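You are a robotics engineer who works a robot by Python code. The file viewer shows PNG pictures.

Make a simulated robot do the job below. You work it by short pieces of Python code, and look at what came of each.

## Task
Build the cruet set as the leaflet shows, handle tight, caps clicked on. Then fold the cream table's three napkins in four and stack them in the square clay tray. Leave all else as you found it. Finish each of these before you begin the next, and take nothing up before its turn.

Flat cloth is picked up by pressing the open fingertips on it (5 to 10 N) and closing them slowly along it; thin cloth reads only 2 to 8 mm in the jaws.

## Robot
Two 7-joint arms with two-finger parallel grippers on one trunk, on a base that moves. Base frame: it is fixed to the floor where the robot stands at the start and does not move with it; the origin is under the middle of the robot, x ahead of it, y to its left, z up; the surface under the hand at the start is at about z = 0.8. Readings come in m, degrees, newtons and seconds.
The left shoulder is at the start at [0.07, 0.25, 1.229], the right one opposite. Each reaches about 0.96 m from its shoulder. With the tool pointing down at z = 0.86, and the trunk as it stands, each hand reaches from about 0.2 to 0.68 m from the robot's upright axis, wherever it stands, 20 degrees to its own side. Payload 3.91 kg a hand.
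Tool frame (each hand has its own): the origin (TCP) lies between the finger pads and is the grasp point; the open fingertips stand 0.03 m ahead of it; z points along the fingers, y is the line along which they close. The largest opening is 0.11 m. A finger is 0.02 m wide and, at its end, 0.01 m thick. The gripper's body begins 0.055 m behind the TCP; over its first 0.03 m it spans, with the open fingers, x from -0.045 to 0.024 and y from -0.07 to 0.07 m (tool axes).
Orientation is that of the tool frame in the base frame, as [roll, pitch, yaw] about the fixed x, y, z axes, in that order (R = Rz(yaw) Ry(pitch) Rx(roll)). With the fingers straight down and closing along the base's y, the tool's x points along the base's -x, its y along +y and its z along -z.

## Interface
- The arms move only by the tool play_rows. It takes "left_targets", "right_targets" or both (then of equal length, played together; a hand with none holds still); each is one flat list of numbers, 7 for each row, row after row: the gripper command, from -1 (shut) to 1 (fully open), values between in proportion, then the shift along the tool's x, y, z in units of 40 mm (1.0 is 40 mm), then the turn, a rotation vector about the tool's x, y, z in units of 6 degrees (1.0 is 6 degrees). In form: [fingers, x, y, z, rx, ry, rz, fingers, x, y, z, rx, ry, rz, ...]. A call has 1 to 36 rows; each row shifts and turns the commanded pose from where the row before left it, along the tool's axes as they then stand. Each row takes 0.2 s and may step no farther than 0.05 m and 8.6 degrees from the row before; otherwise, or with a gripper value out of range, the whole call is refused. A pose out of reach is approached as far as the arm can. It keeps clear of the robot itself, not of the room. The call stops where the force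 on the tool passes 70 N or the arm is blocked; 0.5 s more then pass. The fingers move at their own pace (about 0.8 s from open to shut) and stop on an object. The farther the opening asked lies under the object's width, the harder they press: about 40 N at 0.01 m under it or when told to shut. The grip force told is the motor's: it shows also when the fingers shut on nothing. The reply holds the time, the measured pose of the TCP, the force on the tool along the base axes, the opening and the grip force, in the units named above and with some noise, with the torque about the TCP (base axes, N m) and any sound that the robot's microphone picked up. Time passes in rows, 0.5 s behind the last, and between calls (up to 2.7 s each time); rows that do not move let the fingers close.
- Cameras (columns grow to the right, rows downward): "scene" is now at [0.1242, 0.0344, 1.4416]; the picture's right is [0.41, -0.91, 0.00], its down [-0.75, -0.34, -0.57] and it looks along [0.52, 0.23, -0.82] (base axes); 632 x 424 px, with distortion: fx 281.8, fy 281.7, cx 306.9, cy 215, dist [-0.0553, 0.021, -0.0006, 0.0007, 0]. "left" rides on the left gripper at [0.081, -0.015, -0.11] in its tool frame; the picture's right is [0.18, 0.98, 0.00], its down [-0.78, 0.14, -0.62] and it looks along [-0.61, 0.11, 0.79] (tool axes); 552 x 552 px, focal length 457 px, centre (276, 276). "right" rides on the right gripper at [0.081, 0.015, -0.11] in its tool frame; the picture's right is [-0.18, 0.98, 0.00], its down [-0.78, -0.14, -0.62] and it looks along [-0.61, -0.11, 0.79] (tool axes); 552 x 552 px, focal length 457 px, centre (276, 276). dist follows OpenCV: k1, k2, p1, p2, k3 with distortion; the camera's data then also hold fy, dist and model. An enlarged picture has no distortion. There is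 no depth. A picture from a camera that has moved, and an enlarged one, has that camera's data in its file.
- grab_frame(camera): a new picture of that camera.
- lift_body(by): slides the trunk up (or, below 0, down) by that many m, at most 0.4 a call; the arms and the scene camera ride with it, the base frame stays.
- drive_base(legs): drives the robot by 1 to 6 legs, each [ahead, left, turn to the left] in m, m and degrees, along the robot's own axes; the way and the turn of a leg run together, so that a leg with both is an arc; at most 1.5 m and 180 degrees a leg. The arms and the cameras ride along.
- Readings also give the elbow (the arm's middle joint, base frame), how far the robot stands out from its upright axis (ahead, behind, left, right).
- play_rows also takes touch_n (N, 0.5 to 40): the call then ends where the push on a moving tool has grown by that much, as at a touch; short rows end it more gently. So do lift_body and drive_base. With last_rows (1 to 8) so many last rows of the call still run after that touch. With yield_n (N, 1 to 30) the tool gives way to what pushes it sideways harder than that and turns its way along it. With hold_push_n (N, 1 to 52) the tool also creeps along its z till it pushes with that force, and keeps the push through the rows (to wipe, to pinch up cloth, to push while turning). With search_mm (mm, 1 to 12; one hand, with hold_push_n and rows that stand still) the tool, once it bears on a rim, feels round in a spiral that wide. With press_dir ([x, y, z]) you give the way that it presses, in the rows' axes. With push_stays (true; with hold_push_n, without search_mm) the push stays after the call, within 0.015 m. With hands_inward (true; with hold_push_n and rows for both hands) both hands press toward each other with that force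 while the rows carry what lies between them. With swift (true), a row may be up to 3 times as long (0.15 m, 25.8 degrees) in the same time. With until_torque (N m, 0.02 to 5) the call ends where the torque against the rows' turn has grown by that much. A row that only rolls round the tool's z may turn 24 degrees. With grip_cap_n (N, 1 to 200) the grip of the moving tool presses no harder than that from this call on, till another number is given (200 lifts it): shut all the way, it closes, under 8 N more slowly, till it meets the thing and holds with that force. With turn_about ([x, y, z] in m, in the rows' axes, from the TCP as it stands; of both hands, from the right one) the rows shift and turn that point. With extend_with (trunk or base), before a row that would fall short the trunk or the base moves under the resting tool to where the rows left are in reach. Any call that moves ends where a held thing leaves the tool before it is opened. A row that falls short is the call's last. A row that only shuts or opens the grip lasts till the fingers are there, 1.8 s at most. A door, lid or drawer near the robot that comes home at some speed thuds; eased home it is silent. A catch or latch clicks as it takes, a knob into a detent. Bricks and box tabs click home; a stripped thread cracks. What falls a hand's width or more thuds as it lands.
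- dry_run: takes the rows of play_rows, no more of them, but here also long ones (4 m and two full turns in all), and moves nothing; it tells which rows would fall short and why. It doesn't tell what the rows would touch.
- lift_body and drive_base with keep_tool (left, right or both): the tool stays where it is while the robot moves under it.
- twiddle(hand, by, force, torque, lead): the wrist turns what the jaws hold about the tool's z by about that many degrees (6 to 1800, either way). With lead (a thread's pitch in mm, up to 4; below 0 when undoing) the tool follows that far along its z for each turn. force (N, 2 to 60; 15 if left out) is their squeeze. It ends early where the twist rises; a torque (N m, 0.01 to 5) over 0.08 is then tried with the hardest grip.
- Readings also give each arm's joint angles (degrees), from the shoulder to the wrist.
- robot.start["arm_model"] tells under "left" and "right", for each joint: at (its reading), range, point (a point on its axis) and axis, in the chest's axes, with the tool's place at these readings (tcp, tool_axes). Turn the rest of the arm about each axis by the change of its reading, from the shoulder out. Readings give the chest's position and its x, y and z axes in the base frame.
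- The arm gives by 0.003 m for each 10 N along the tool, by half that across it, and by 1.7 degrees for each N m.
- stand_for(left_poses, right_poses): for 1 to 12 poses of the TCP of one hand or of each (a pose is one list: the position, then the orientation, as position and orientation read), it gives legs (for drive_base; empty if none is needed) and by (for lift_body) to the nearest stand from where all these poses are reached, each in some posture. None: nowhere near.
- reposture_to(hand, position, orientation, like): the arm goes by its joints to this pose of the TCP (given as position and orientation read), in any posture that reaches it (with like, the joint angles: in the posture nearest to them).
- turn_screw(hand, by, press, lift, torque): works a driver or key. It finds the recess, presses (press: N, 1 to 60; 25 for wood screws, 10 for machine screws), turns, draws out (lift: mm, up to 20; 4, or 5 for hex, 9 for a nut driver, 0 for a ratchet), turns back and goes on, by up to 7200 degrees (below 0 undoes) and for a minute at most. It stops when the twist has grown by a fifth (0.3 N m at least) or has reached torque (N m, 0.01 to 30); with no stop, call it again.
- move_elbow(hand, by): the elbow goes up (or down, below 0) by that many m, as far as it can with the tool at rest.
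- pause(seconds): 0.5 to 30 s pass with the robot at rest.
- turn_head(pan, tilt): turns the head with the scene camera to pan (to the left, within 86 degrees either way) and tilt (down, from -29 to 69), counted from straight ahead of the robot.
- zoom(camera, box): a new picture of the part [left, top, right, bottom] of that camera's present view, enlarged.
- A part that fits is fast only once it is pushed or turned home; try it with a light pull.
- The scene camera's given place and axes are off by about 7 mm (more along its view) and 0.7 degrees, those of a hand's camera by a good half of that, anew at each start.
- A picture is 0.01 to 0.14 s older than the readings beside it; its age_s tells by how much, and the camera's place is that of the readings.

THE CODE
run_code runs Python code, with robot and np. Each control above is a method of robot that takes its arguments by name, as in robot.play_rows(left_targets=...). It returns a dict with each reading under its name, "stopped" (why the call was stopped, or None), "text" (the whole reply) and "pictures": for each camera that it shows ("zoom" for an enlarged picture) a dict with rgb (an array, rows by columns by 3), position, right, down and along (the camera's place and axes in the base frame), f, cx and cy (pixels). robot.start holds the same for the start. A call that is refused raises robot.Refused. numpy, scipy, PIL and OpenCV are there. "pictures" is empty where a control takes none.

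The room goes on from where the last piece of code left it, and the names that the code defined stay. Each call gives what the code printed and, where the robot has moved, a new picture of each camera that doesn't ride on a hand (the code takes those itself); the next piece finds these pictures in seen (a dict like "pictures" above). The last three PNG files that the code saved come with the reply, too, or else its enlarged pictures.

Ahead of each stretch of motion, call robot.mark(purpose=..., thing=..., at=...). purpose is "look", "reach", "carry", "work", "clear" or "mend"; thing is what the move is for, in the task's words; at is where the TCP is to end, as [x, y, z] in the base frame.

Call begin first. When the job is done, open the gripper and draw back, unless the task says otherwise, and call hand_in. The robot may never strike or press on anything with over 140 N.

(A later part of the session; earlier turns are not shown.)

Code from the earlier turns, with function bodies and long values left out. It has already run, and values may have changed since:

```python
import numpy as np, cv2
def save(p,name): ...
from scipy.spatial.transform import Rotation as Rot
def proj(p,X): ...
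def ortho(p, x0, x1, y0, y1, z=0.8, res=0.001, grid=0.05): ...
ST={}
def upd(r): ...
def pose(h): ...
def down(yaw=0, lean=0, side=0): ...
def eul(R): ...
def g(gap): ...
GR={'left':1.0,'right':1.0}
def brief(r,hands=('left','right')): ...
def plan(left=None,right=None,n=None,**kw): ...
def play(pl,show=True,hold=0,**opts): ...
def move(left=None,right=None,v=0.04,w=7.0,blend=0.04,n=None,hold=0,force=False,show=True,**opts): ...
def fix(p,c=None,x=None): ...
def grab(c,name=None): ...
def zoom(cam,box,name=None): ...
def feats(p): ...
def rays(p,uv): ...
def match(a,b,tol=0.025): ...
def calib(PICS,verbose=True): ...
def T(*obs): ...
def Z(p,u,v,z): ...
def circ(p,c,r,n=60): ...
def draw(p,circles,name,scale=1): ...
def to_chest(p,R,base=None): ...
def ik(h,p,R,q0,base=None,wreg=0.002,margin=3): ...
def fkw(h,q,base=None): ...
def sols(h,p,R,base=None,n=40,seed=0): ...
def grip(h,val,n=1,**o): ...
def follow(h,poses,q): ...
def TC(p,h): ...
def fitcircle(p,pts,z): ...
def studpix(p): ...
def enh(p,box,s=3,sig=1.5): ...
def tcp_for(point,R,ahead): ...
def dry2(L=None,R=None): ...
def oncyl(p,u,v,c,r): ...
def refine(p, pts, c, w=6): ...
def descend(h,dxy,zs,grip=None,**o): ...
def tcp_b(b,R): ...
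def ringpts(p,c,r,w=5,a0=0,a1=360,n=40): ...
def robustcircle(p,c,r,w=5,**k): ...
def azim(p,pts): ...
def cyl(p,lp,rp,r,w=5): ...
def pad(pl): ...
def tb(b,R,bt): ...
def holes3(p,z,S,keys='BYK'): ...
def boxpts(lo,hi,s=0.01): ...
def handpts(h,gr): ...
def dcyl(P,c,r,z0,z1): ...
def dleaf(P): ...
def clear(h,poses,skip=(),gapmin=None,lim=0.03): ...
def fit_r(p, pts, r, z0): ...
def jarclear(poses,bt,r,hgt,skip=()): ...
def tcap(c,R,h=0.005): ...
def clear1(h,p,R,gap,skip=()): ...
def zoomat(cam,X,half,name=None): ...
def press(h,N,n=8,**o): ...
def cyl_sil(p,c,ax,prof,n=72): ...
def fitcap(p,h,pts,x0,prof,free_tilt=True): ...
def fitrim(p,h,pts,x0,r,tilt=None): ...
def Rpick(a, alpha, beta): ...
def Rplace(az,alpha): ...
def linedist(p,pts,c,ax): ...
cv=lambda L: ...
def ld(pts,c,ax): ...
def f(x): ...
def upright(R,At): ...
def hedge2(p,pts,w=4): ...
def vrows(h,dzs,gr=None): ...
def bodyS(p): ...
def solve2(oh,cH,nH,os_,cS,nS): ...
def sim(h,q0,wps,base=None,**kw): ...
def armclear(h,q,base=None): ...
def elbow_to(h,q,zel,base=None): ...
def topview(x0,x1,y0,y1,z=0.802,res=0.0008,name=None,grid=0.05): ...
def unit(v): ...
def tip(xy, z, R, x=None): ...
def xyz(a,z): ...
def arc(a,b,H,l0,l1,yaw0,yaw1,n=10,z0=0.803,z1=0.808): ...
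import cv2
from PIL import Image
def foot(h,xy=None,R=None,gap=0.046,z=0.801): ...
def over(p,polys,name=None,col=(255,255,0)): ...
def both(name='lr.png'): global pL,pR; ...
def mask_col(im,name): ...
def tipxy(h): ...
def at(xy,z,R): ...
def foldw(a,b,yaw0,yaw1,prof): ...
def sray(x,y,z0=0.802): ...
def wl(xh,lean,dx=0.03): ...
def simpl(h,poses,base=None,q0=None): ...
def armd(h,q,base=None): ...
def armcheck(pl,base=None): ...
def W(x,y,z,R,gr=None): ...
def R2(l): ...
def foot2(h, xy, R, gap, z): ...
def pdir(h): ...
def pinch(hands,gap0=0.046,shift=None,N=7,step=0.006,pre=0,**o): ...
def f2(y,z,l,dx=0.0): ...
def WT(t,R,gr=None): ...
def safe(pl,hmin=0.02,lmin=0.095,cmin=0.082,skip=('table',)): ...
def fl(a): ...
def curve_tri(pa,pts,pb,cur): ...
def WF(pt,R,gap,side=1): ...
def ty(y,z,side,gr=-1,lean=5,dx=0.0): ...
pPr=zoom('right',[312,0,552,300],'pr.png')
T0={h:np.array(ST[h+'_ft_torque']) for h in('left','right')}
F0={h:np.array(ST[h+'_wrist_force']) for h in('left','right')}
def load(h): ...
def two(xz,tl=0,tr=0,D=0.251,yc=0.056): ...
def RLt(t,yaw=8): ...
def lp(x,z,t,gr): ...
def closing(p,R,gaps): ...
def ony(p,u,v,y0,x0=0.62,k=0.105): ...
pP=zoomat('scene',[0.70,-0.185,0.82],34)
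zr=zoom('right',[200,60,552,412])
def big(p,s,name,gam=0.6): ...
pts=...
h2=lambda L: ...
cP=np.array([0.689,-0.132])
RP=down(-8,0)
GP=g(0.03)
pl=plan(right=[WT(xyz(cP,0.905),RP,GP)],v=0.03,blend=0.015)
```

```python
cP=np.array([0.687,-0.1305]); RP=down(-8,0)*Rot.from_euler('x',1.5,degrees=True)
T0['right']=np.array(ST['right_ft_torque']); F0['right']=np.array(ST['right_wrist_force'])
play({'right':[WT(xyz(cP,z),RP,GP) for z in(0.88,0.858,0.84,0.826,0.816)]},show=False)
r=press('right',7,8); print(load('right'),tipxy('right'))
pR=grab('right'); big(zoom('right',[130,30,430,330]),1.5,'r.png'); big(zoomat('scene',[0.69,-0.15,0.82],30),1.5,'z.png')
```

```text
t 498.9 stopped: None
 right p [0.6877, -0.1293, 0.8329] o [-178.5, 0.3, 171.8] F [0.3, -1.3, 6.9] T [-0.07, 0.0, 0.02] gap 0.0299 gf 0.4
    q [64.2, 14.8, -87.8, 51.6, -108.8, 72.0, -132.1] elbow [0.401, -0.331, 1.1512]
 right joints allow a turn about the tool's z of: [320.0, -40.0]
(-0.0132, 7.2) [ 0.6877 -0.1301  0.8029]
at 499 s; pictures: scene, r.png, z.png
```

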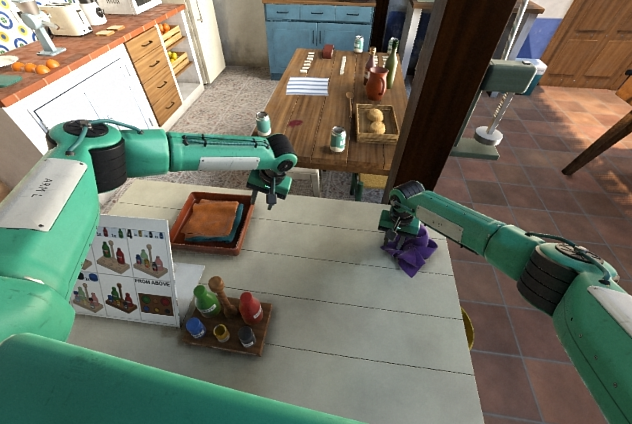

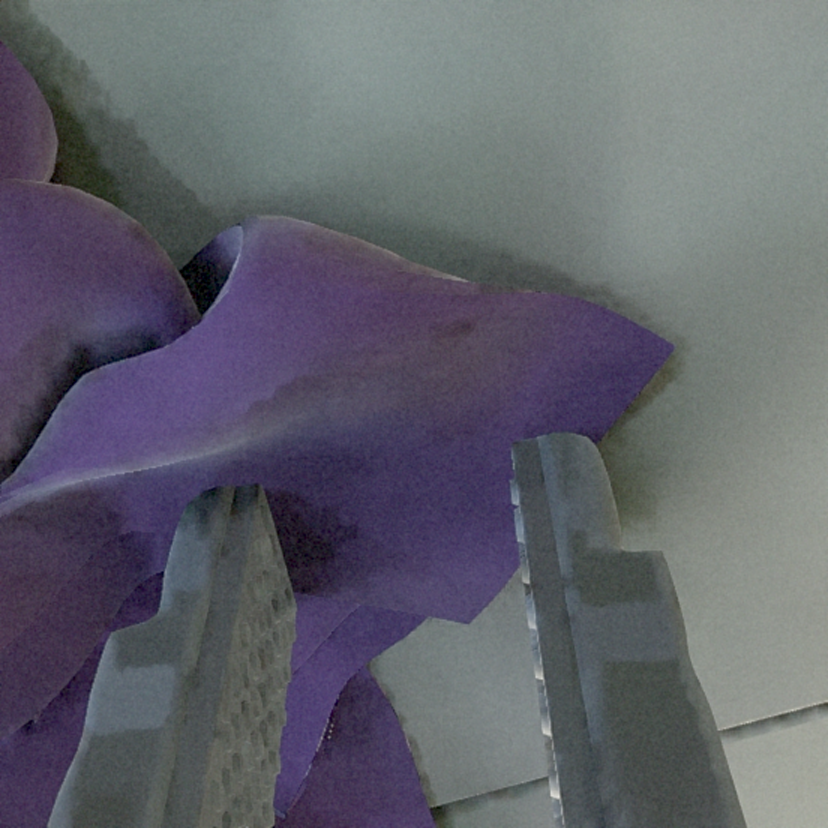

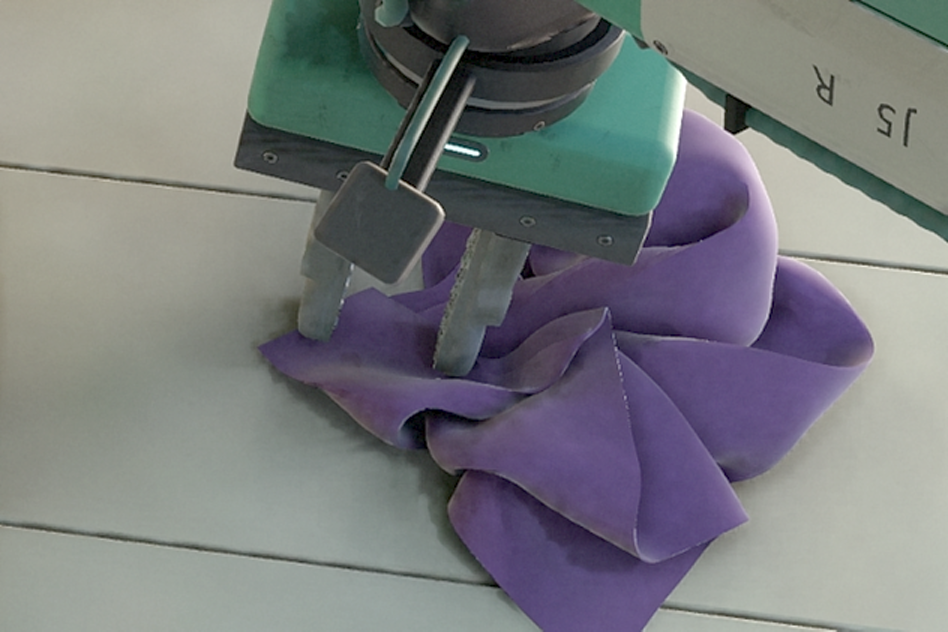

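```python
zr3=zoom('right',[200,90,390,280]); big(zr3,2,'r.png',0.5)
im=ortho(fix(zr3),0.64,0.735,-0.17,-0.08,0.803,0.00012,0.01); save((255*(im/255.)**0.6).astype(np.uint8),'o.png')
```

```text
at 499 s; pictures: r.png, o.png
```

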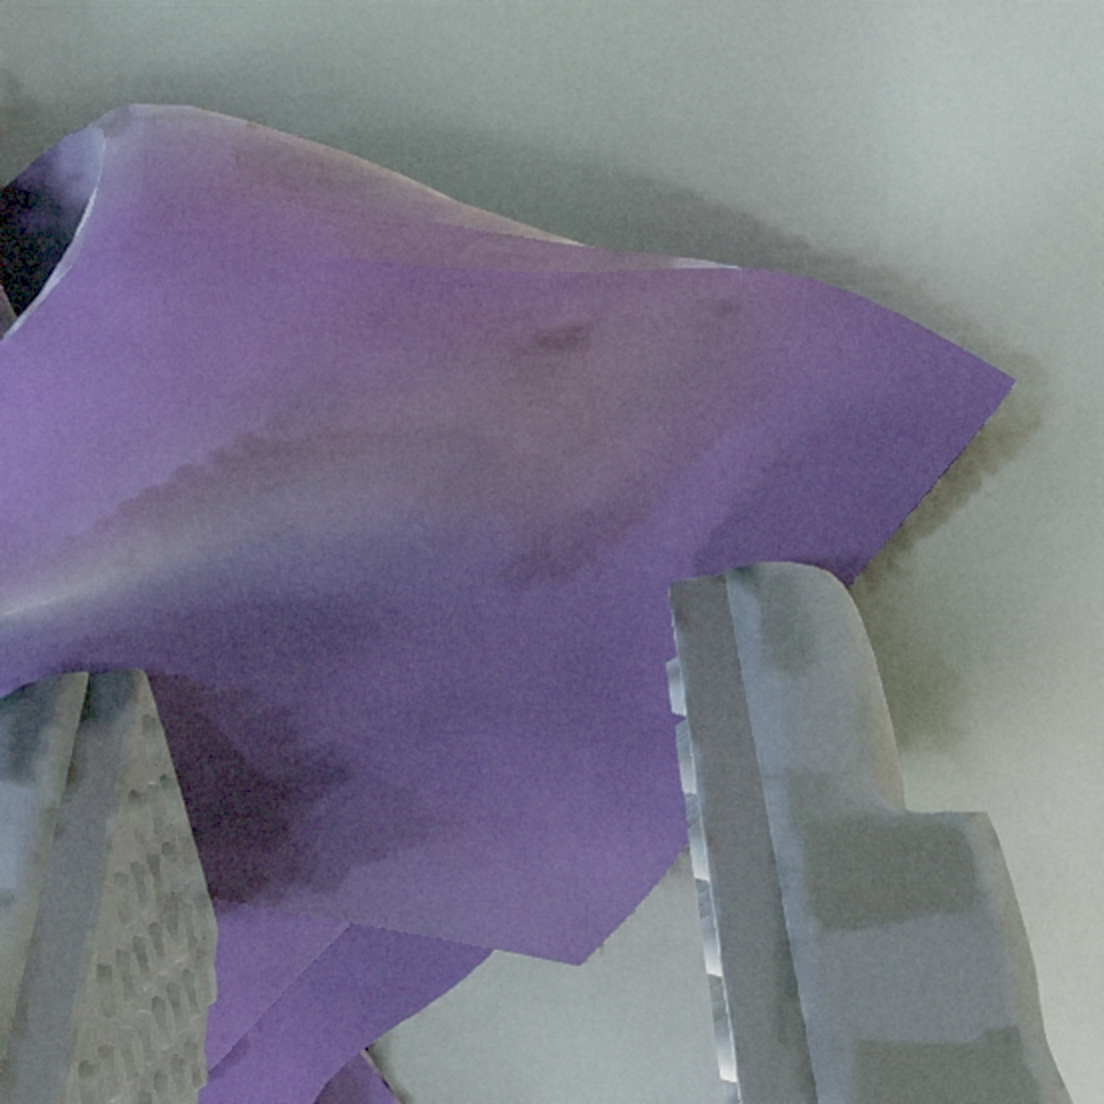

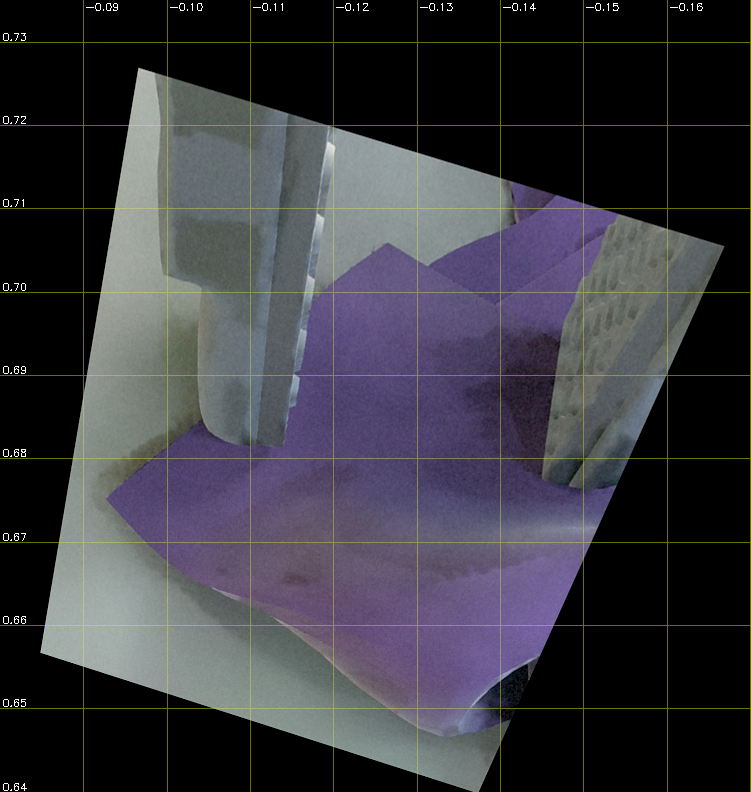

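```python
robot.mark(purpose='work',thing='purple napkin, pinch top corner',at=[0.6877,-0.1293,0.833])
rr=sum([[g(x),0,0,0,rx/6,0,0] for x,rx in zip((0.030,0.026,0.022,0.018,0.014,0.010,0.0),(0.4,0.2,0.2,0.2,0.2,-0.2,-0.2))],[])+[-1,0,0,0,0,0,0]*2
r=upd(robot.play_rows(right_targets=rr,hold_push_n=7)); GR['right']=-1; brief(r,['right'])
big(zoom('right',[130,30,430,330]),1.5,'r.png')
```

```text
t 500.9 stopped: None
 right p [0.6879, -0.1302, 0.8332] o [-177.9, 0.2, 171.9] F [0.3, -2.3, 7.3] T [-0.02, 0.01, 0.01] gap 0.0006 gf 1.8
    q [64.3, 14.5, -88.1, 51.2, -108.9, 72.4, -132.1] elbow [0.402, -0.3289, 1.151]
 right joints allow a turn about the tool's z of: [320.0, -40.0]
at 501 s; pictures: scene, r.png
```

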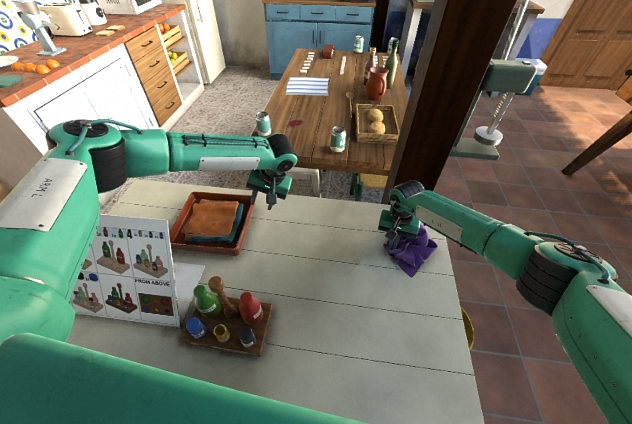

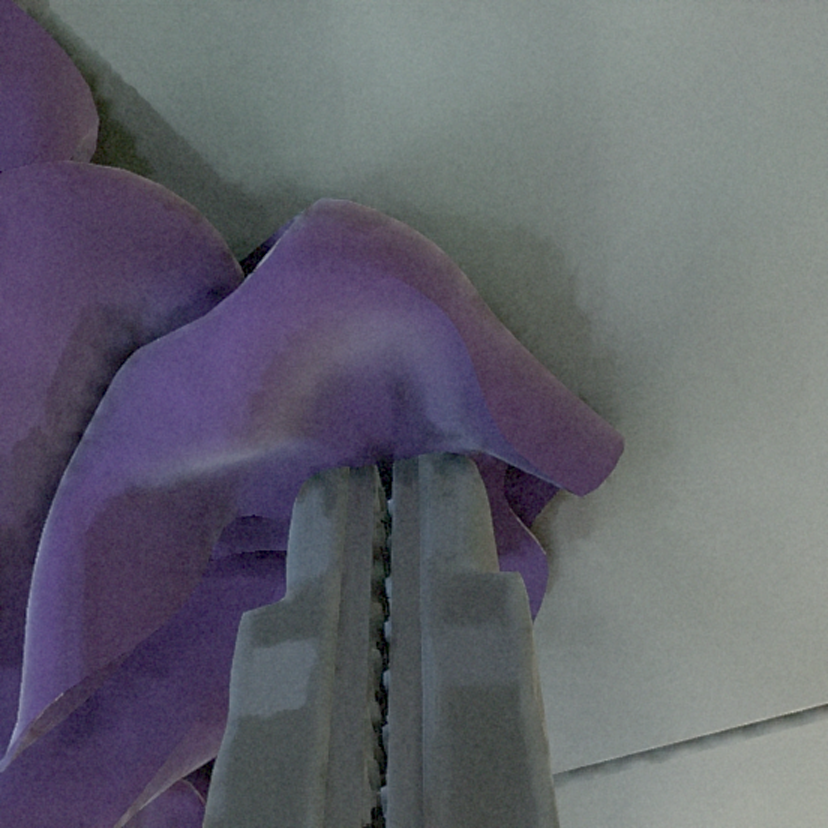

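```python
p,R=pose('right')
move(right=[(p+[0,0,0.05],R,-1)],v=0.018,blend=0.008)
big(zoom('right',[110,10,450,350]),1.5,'r.png'); pP2=zoomat('scene',[0.69,-0.15,0.83],30); big(pP2,1.5,'z.png')
```

```text
4 rows: every row is in reach
t 502.1 stopped: None
 right p [0.6876, -0.1299, 0.8799] o [-178.0, 0.1, 171.9] F [0.0, -0.6, -0.3] T [0.07, -0.01, 0.01] gap 0.0003 gf 0.1
    q [67.5, 17.5, -87.5, 58.1, -107.8, 76.5, -129.2] elbow [0.407, -0.349, 1.1729]
 right joints allow a turn about the tool's z of: [320.0, -40.0]
at 502 s; pictures: scene, r.png, z.png
```

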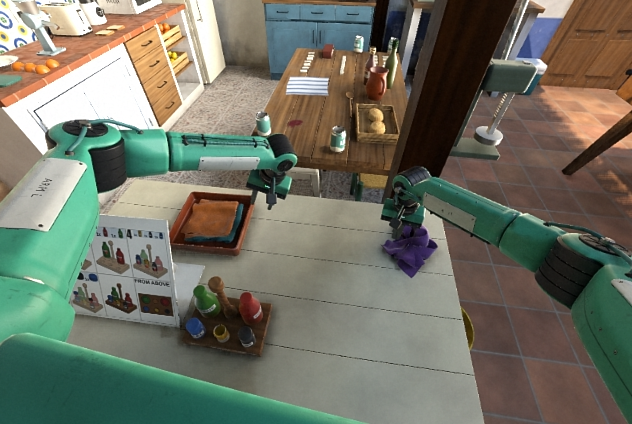

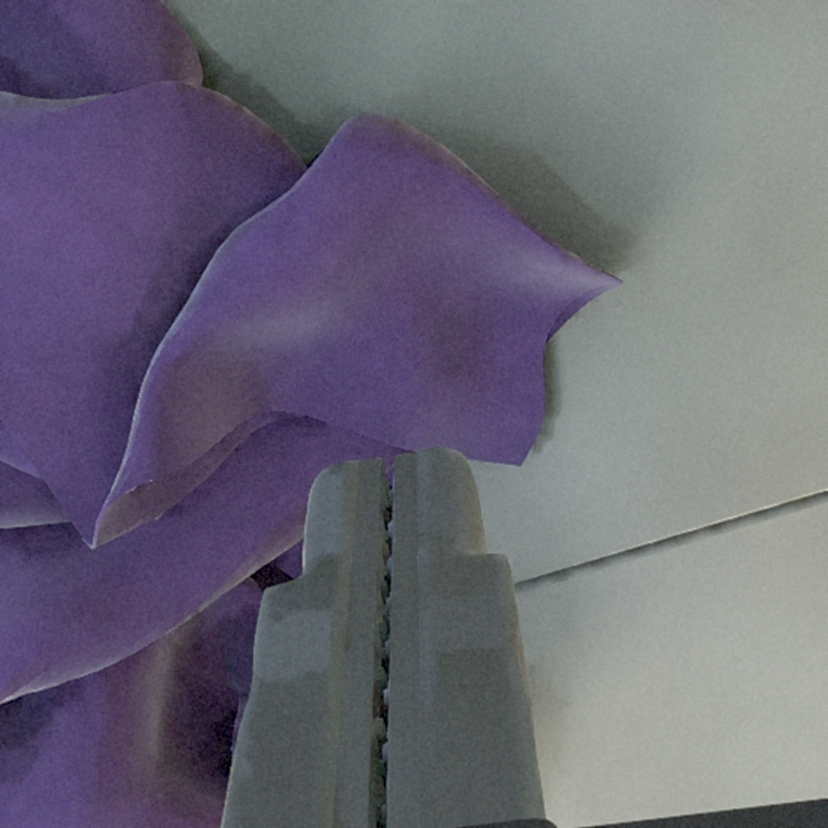

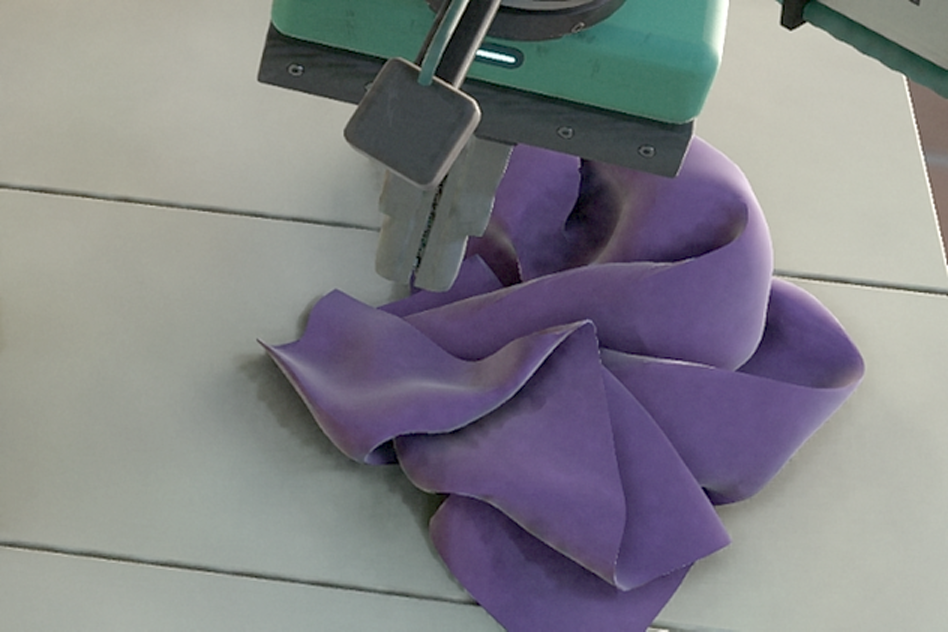

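```python
zr4=zoom('right',[190,40,410,260]); big(zr4,1.8,'r.png',0.5)
im=ortho(fix(zr4),0.64,0.74,-0.18,-0.07,0.803,0.00014,0.01); im2=ortho(fix(pP2),0.64,0.74,-0.18,-0.07,0.803,0.00014,0.01); save((255*(np.hstack([im,im2])/255.)**0.6).astype(np.uint8),'o.png')
print('P2',T((pP2,335/1.5,289/1.5),(zr4,*proj(fix(zr4),Z(pP2,335/1.5,289/1.5,0.803)))))
```

```text
P2 (array([ 0.7126, -0.1154,  0.803 ]), [0.0, 0.0])
at 502 s; pictures: r.png, o.png
```

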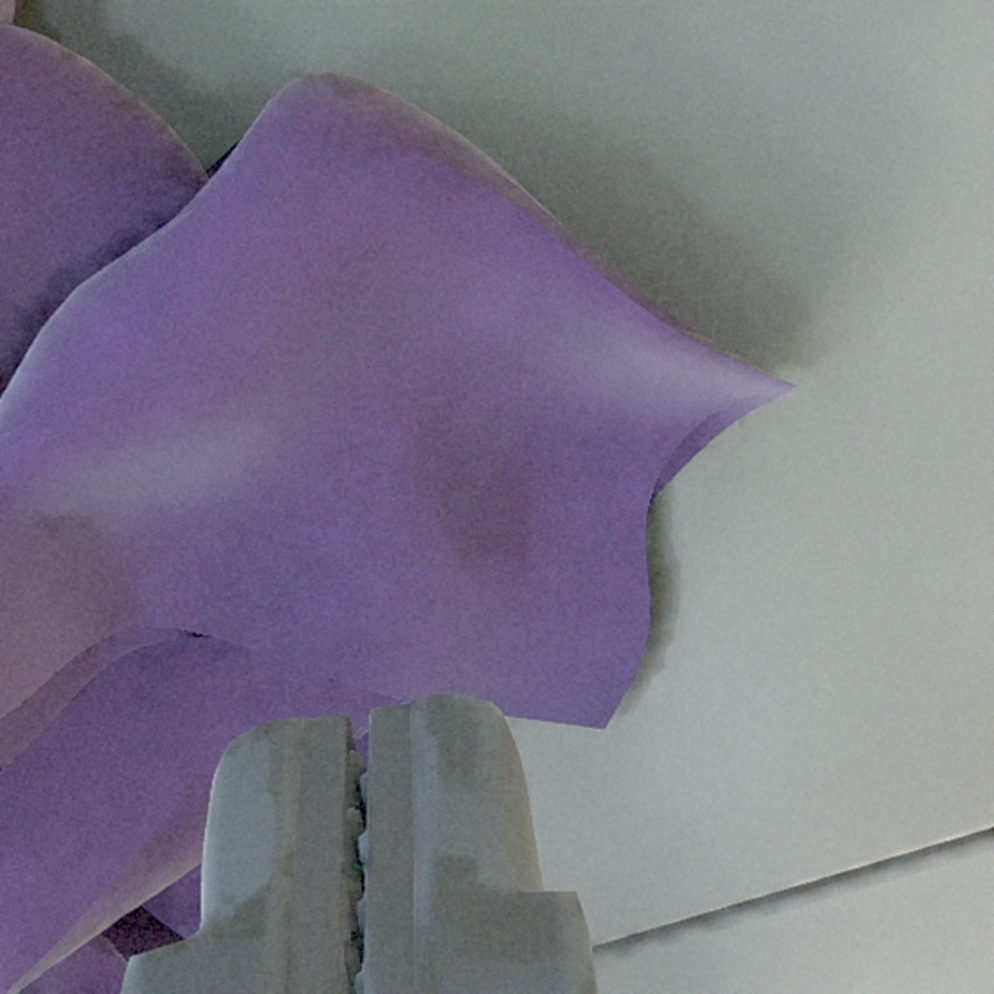

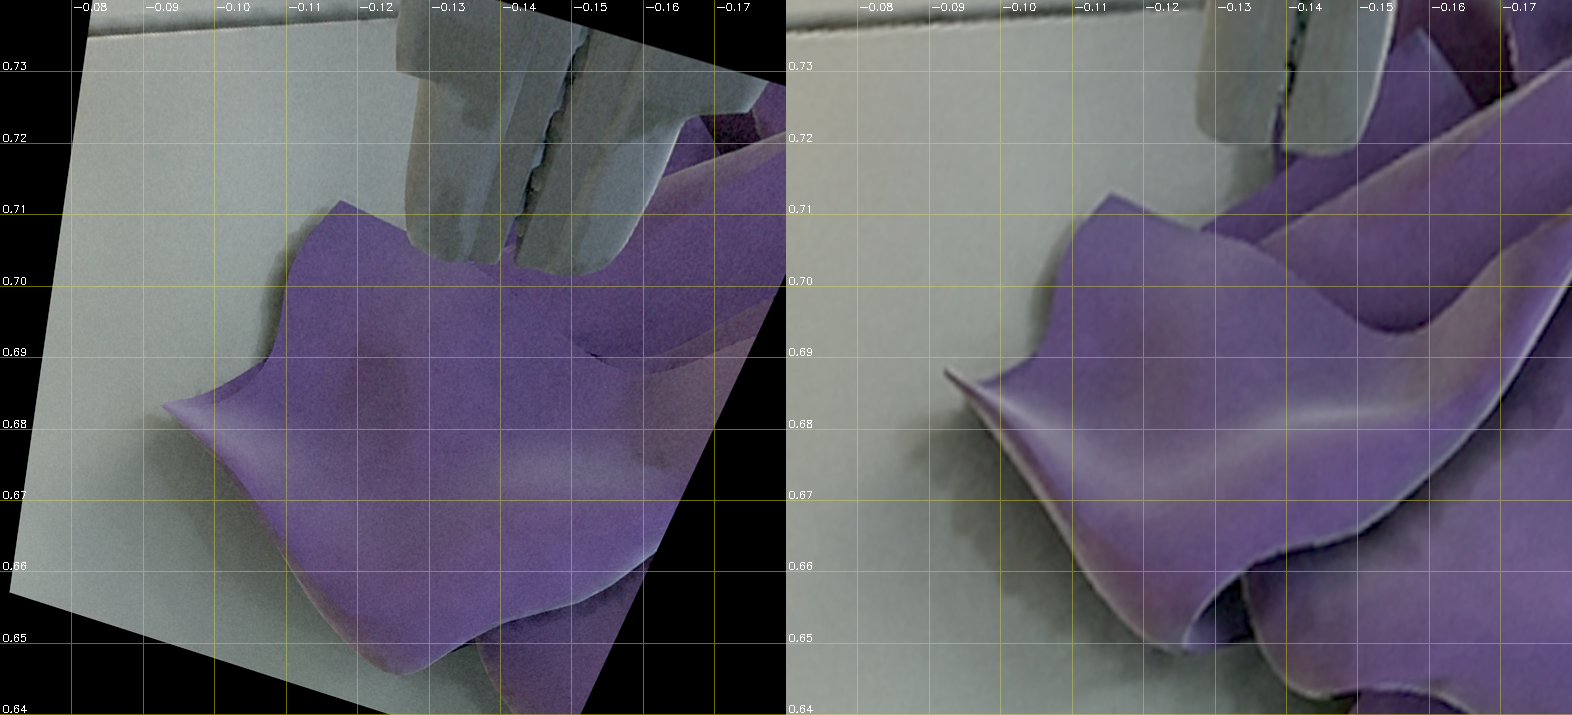

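```python
RD=down(0,10); a=np.array([0.693,-0.1195]); b=a+0.043*np.array([0.85,0.53])
print(dry2(R=[(tip(a,0.81,RD),RD),(tip(b,0.797,RD),RD)]))
robot.mark(purpose='mend',thing='purple napkin, slide the corner out',at=fl(tip(b,0.801,RD)))
move(right=[(tip(a,0.83,RD),RD,-1),(tip(a,0.807,RD),RD,-1)],v=0.02,blend=0.006,show=False)
p,R=pose('right'); d=R.inv().apply(xyz((b-a)/5,0))/0.04
r=upd(robot.play_rows(right_targets=[-1,0,0,0,0,0,0]*4+[-1,*fl(d),0,0,0]*5+[-1,0,0,0,0,0,0],hold_push_n=4,press_dir=pdir('right'))); brief(r,['right'])
move(right=[(tip(b+[-0.006,0],0.835,RD),RD,g(0.032))],v=0.018,blend=0.006,show=False)
zr4=zoom('right',[120,0,450,330]); big(zr4,1.5,'r.png',0.55); pP2=zoomat('scene',[0.71,-0.13,0.82],30); big(pP2,1.5,'z.png')
im=ortho(fix(zr4),0.66,0.77,-0.16,-0.05,0.802,0.00014,0.01); save((255*(im/255.)**0.6).astype(np.uint8),'o.png')
```

```text
every row is in reach
4 rows: every row is in reach
t 505.4 stopped: None
 right p [0.7348, -0.096, 0.8328] o [-179.8, 9.9, 180.0] F [-1.1, -1.2, 2.9] T [0.07, -0.02, 0.02] gap 0.0003 gf 0.7
    q [65.0, 9.0, -89.0, 43.7, -112.5, 62.5, -139.9] elbow [0.4091, -0.291, 1.153]
 right joints allow a turn about the tool's z of: [330.0, -30.0]
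3 rows: every row is in reach
at 507 s; pictures: scene, r.png, z.png, o.png
```

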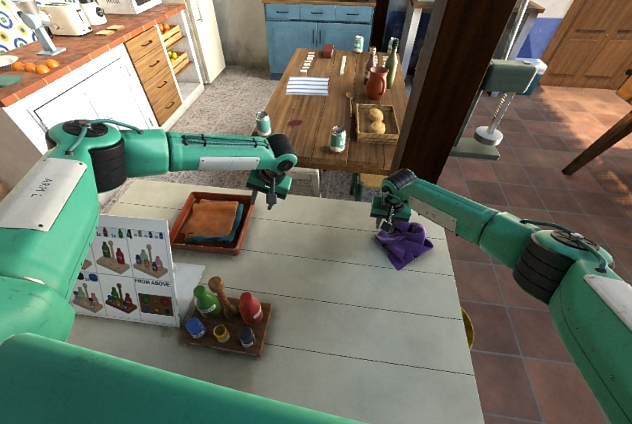

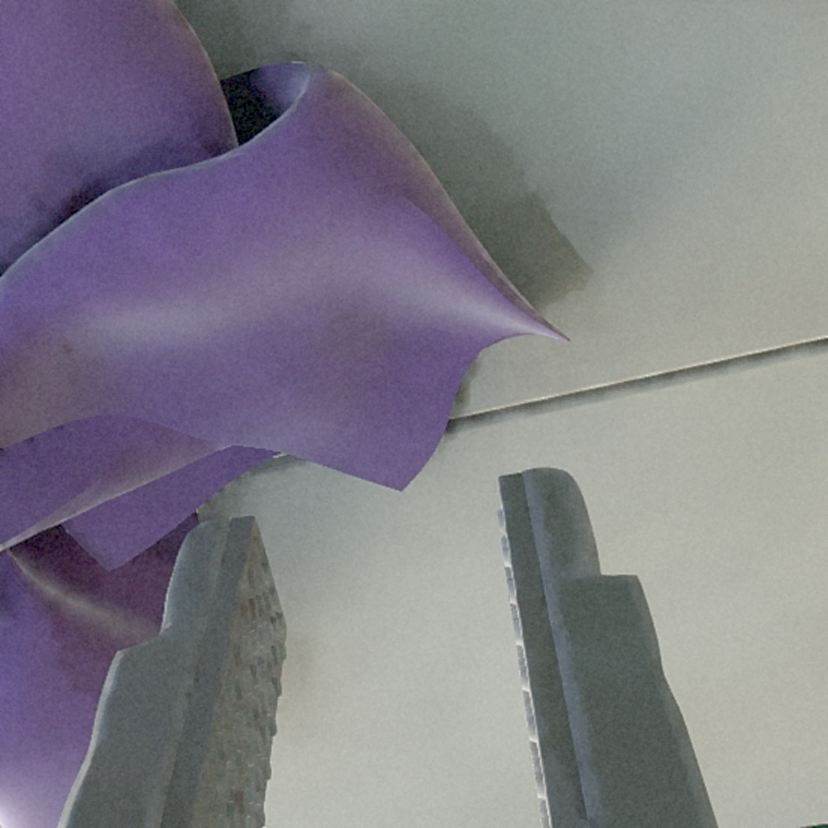

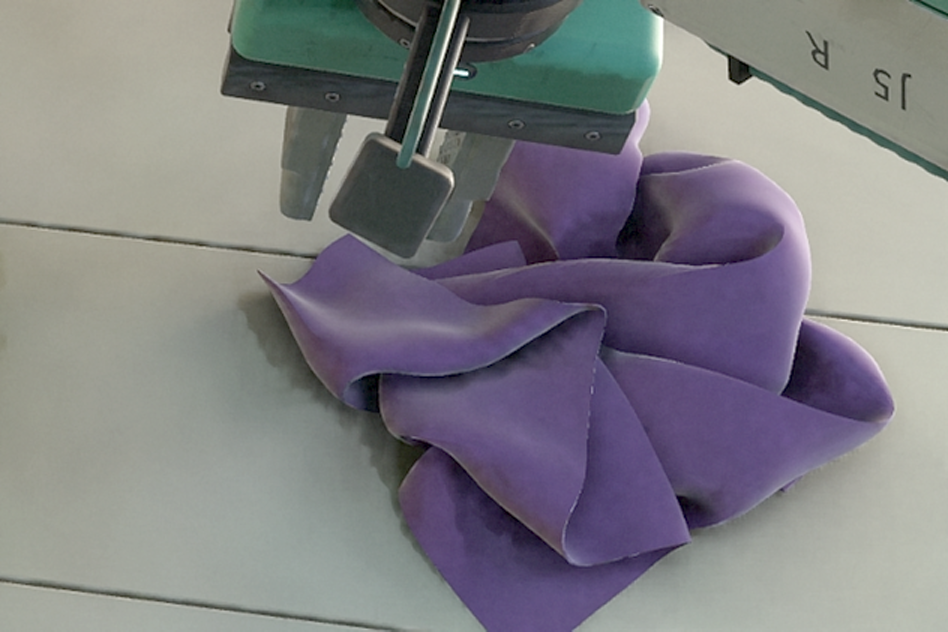

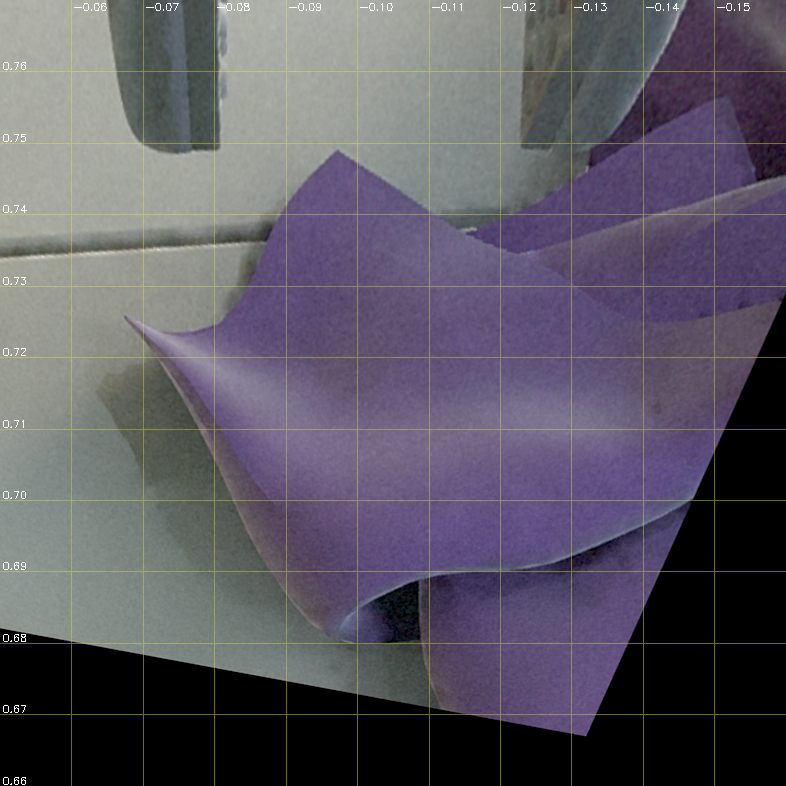

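```python
P2c=np.array([0.749,-0.097]); e1d=np.array([-0.555,-0.832]); nn=np.array([0.832,-0.555])
GV=0.028; cV=P2c+0.009*e1d+(0.002-GV/2)*nn; RV=down(-123.7,0)*Rot.from_euler('x',3.0,degrees=True)
pl=plan(right=[WT(xyz(cV,0.845),down(-100,0),g(GV)),WT(xyz(cV,0.838),RV,g(GV))],v=0.03,w=8,blend=0.008)
p,R,gr=pl['right'][-1]; ext=[WT(xyz(cV,z),RV,g(GV)) for z in(0.82,0.81,0.797)]+[WT(xyz(cV+0.014*nn,0.797),RV,g(GV))]
safe({'right':pl['right']+ext})
over({**zr4,'rgb':(255*(zr4['rgb']/255.)**0.6).astype(np.uint8)},foot('right',cV,RV,GV,0.802),'r.png')
```

```text
right clearances: {}
  arm: leaflet 0.573 (row 2) cruet 0.437 (row 20) err 0.71 end q [  66.   -7.  -74.    6. -109.   69.  -43.] elbow [ 0.41 -0.18  1.16]
21 rows: right hand would fall short: row 21 (row 21: the arm is stretched; short by 0.014 m and 0.0 degrees; the last pose is in reach with the trunk moved by -0.05 m; with extend_with the robot looks for a place from which the rows are in reach)
NOT SAFE
at 507 s; pictures: scene, r.png
```

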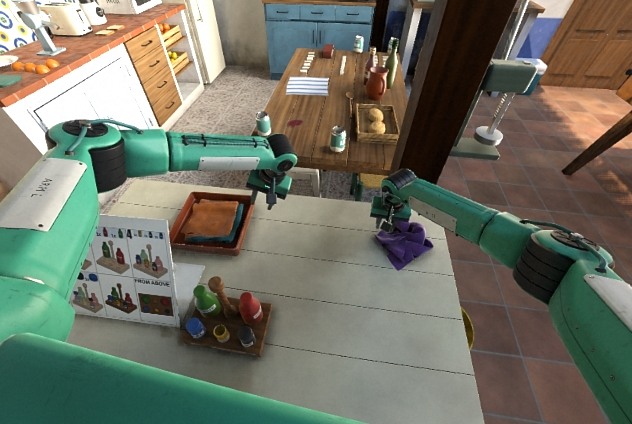

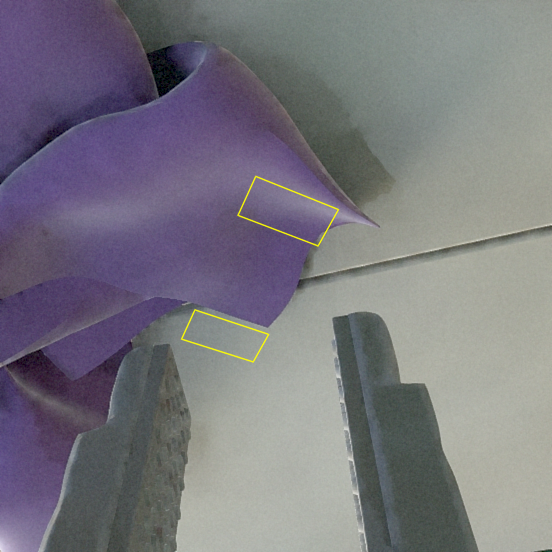

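```python
GV=0.024; cV=P2c+0.009*e1d+(0.002-GV/2)*nn
robot.mark(purpose='reach',thing='purple napkin, top corner',at=fl(xyz(cV,0.832)))
r=upd(robot.lift_body(by=-0.06,keep_tool='right')); brief(r); print(armd('left',ST['left_joint angles']))
pl=plan(right=[WT(xyz(cV,0.845),down(-100,0),g(GV)),WT(xyz(cV,0.838),RV,g(GV))],v=0.03,w=8,blend=0.008)
ext=[WT(xyz(cV,z),RV,g(GV)) for z in(0.82,0.809)]
if safe({'right':pl['right']+ext+[WT(xyz(cV+0.014*nn,0.797),RV,g(GV))]}):
    play(pl,show=False); T0['right']=np.array(ST['right_ft_torque']); F0['right']=np.array(ST['right_wrist_force'])
    pR=grab('right'); over({**pR,'rgb':(255*(pR['rgb']/255.)**0.6).astype(np.uint8)},foot('right',cV,RV,GV,0.802),'r0.png')
    play({'right':ext},show=False); press('right',8,6); print(load('right'),tipxy('right'))
    big(zoom('right',[130,30,430,330]),1.5,'r.png')
```

```text
t 508.1 stopped: None
 left p [0.6584, 0.2713, 0.904] o [160.1, 4.6, -175.7] F [0.6, 0.5, 1.3] T [-0.12, 0.06, 0.02] gap 0.0412 gf 0.0
    q [84.1, 31.7, -107.3, 78.3, 73.0, -82.5, 56.6] elbow [0.395, 0.446, 1.2181]
 right p [0.7276, -0.0971, 0.8654] o [-179.9, 10.3, 180.0] F [-0.2, -0.6, -0.2] T [0.08, -0.03, 0.02] gap 0.0322 gf 0.0
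    q [71.3, 15.9, -88.0, 59.5, -112.0, 70.9, -133.0] elbow [0.418, -0.338, 1.1359]
(np.float64(0.1358360632358167), np.float64(0.21218797586007998))
right clearances: {}
  arm: leaflet 0.574 (row 2) cruet 0.457 (row 0) err 0.00 end q [  68.    2.  -75.   26. -110.   78.  -33.] elbow [ 0.42 -0.24  1.11]
20 rows: every row is in reach
SAFE
t 514.0 stopped: None
 right p [0.7376, -0.0999, 0.8307] o [-177.0, -0.1, 56.2] F [-0.8, 0.0, 8.3] T [0.03, 0.17, 0.01] gap 0.0232 gf 1.0
    q [67.4, 5.5, -77.2, 35.0, -108.7, 78.5, -27.4] elbow [0.4189, -0.2669, 1.111]
 right joints allow a turn about the tool's z of: [200.0, -140.0]
(-0.0098, 8.2) [ 0.7363 -0.099   0.8007]
at 514 s; pictures: scene, r0.png, r.png
```

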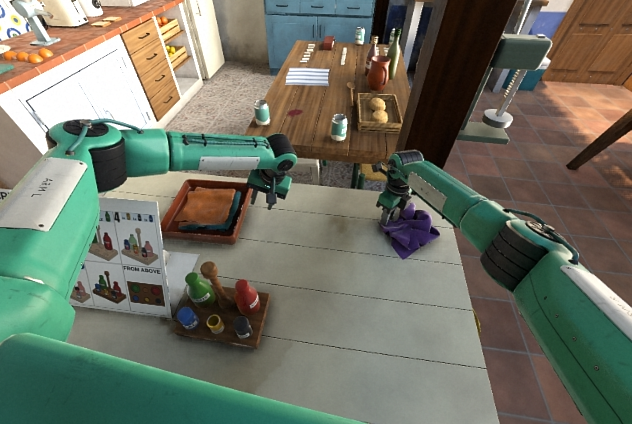

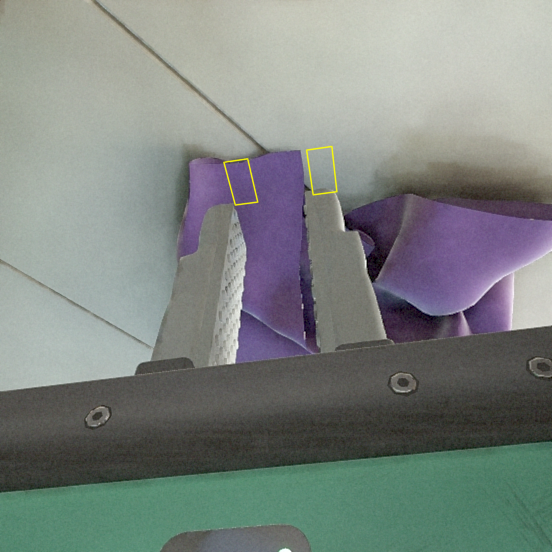

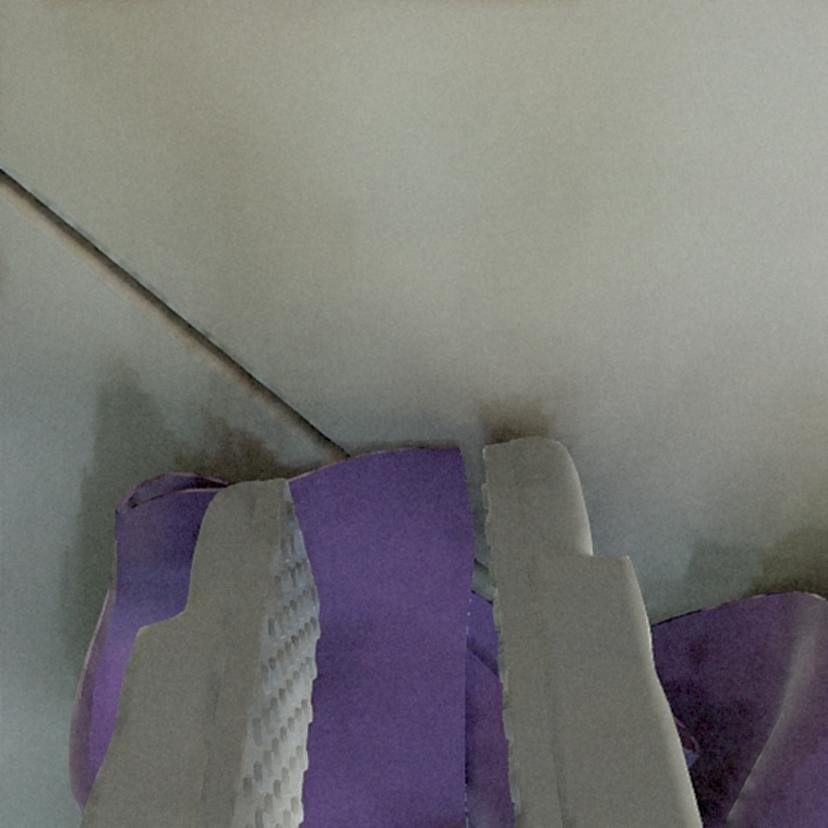

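```python
robot.mark(purpose='work',thing='purple napkin, pinch top corner',at=[0.747,-0.106,0.831])
rr=sum([[g(x),0,s/0.04,0,rx/6,0,0] for x,s,rx in zip((0.020,0.016,0.012,0.007,0.0),(0.002,0.002,0.002,0.0025,0.0025),(0.4,0.4,0.5,0.5,0.3))],[])+[-1,0,0,0,0,0,0]*2
r=upd(robot.play_rows(right_targets=rr,hold_push_n=8,press_dir=pdir('right'))); GR['right']=-1; brief(r,['right'])
big(zoom('right',[130,30,430,330]),1.5,'r0.png')
if r['right_finger_gap']>0.0009:
    p,R=pose('right'); move(right=[(p+[-0.008,0,0.045],R,-1)],v=0.018,blend=0.008)
    big(zoom('right',[130,30,430,330]),1.5,'r.png'); pP2=zoomat('scene',[0.71,-0.14,0.83],34); big(pP2,1.5,'z.png')
```

```text
t 515.6 stopped: None
 right p [0.7468, -0.1052, 0.8308] o [-175.0, -0.1, 56.4] F [-1.9, 0.6, 8.2] T [0.02, 0.13, 0.0] gap 0.0017 gf 26.8
    q [68.4, 2.4, -76.1, 26.6, -106.9, 78.7, -33.1] elbow [0.4221, -0.245, 1.1168]
 right joints allow a turn about the tool's z of: [210.0, -130.0]
4 rows: every row is in reach
t 516.8 stopped: None
 right p [0.7379, -0.1069, 0.8721] o [-175.1, -0.1, 56.3] F [0.1, -0.2, -0.5] T [0.01, 0.03, 0.01] gap 0.0017 gf 25.9
    q [69.7, 8.7, -76.2, 40.5, -106.6, 83.2, -25.9] elbow [0.4238, -0.2889, 1.1269]
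 right joints allow a turn about the tool's z of: [200.0, -140.0]
at 517 s; pictures: scene, r0.png, r.png, z.png
```

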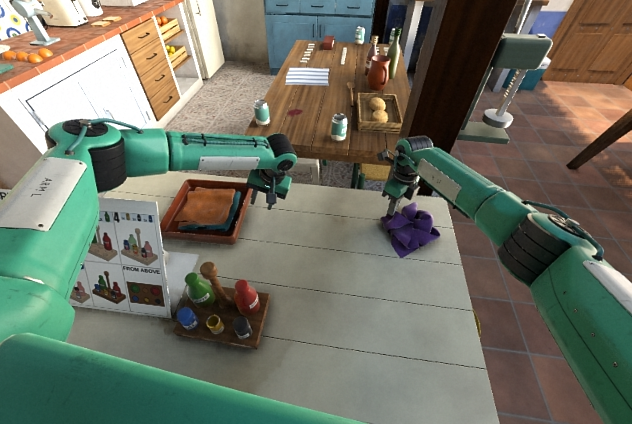

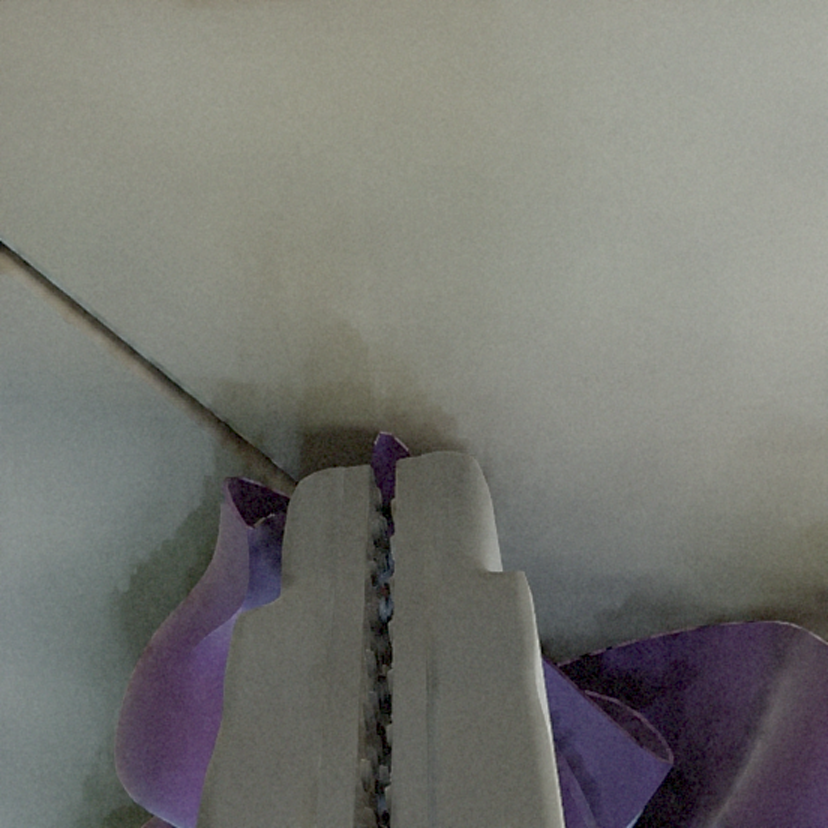

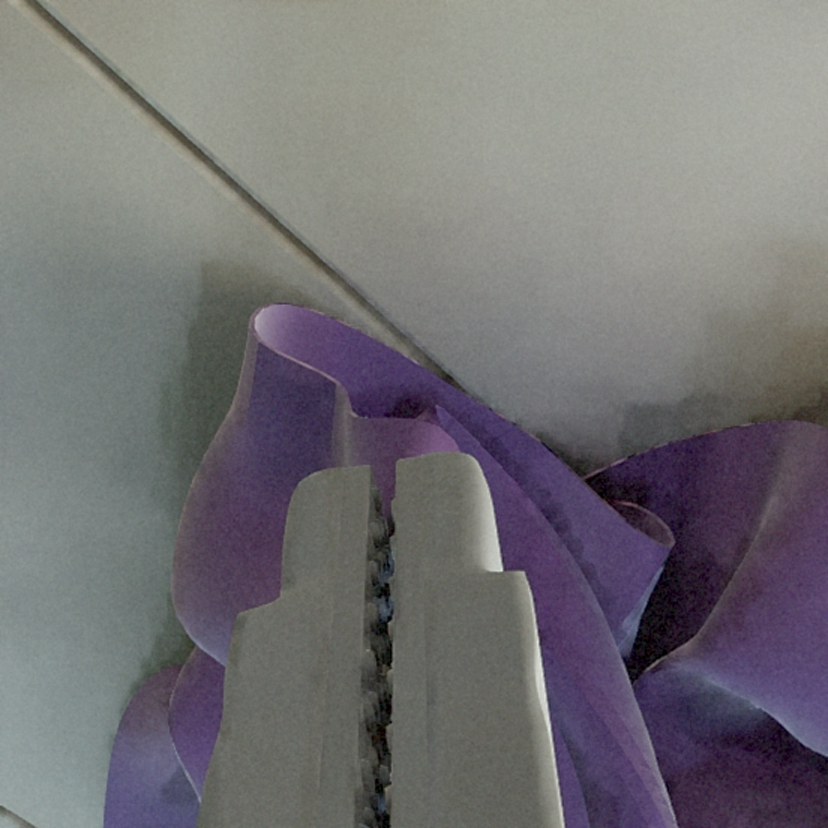

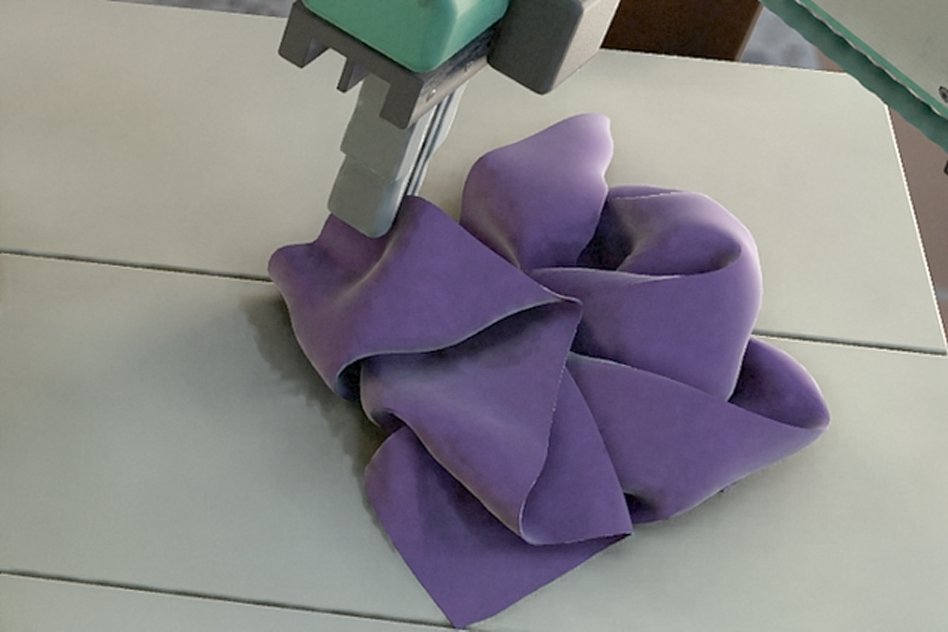

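```python
WR=[WT((0.72,-0.14,0.90),down(-150,0),-1),WT((0.69,-0.22,0.97),down(-205,0),-1),WT((0.67,-0.275,0.995),down(-250,0),-1)]
pl=plan(right=WR,v=0.026,w=8,blend=0.02)
if safe(pl):
    robot.mark(purpose='work',thing='purple napkin, lift one corner',at=fl(pl['right'][-1][0]))
    play(pl); pR=grab('right'); big(pR,1.3,'r.png'); pP2=zoomat('scene',[0.66,-0.2,0.87],50); big(pP2,1.8,'z.png')
```

```text
right clearances: {}
  arm: leaflet 0.619 (row 0) cruet 0.493 (row 0) err 0.00 end q [  69.   36.  -61.   79. -110.  101.  106.] elbow [ 0.36 -0.47  1.15]
18 rows: every row is in reach
SAFE
t 521.0 stopped: None
 right p [0.6706, -0.2751, 1.0248] o [179.7, 0.1, -69.9] F [-0.1, -0.1, -0.4] T [0.01, -0.02, 0.04] gap 0.0017 gf 26.2
    q [69.0, 36.9, -61.5, 79.1, -109.7, 101.5, 106.0] elbow [0.361, -0.4742, 1.1521]
 right joints allow a turn about the tool's z of: [70.0, -280.0]
at 521 s; pictures: scene, r.png, z.png
```

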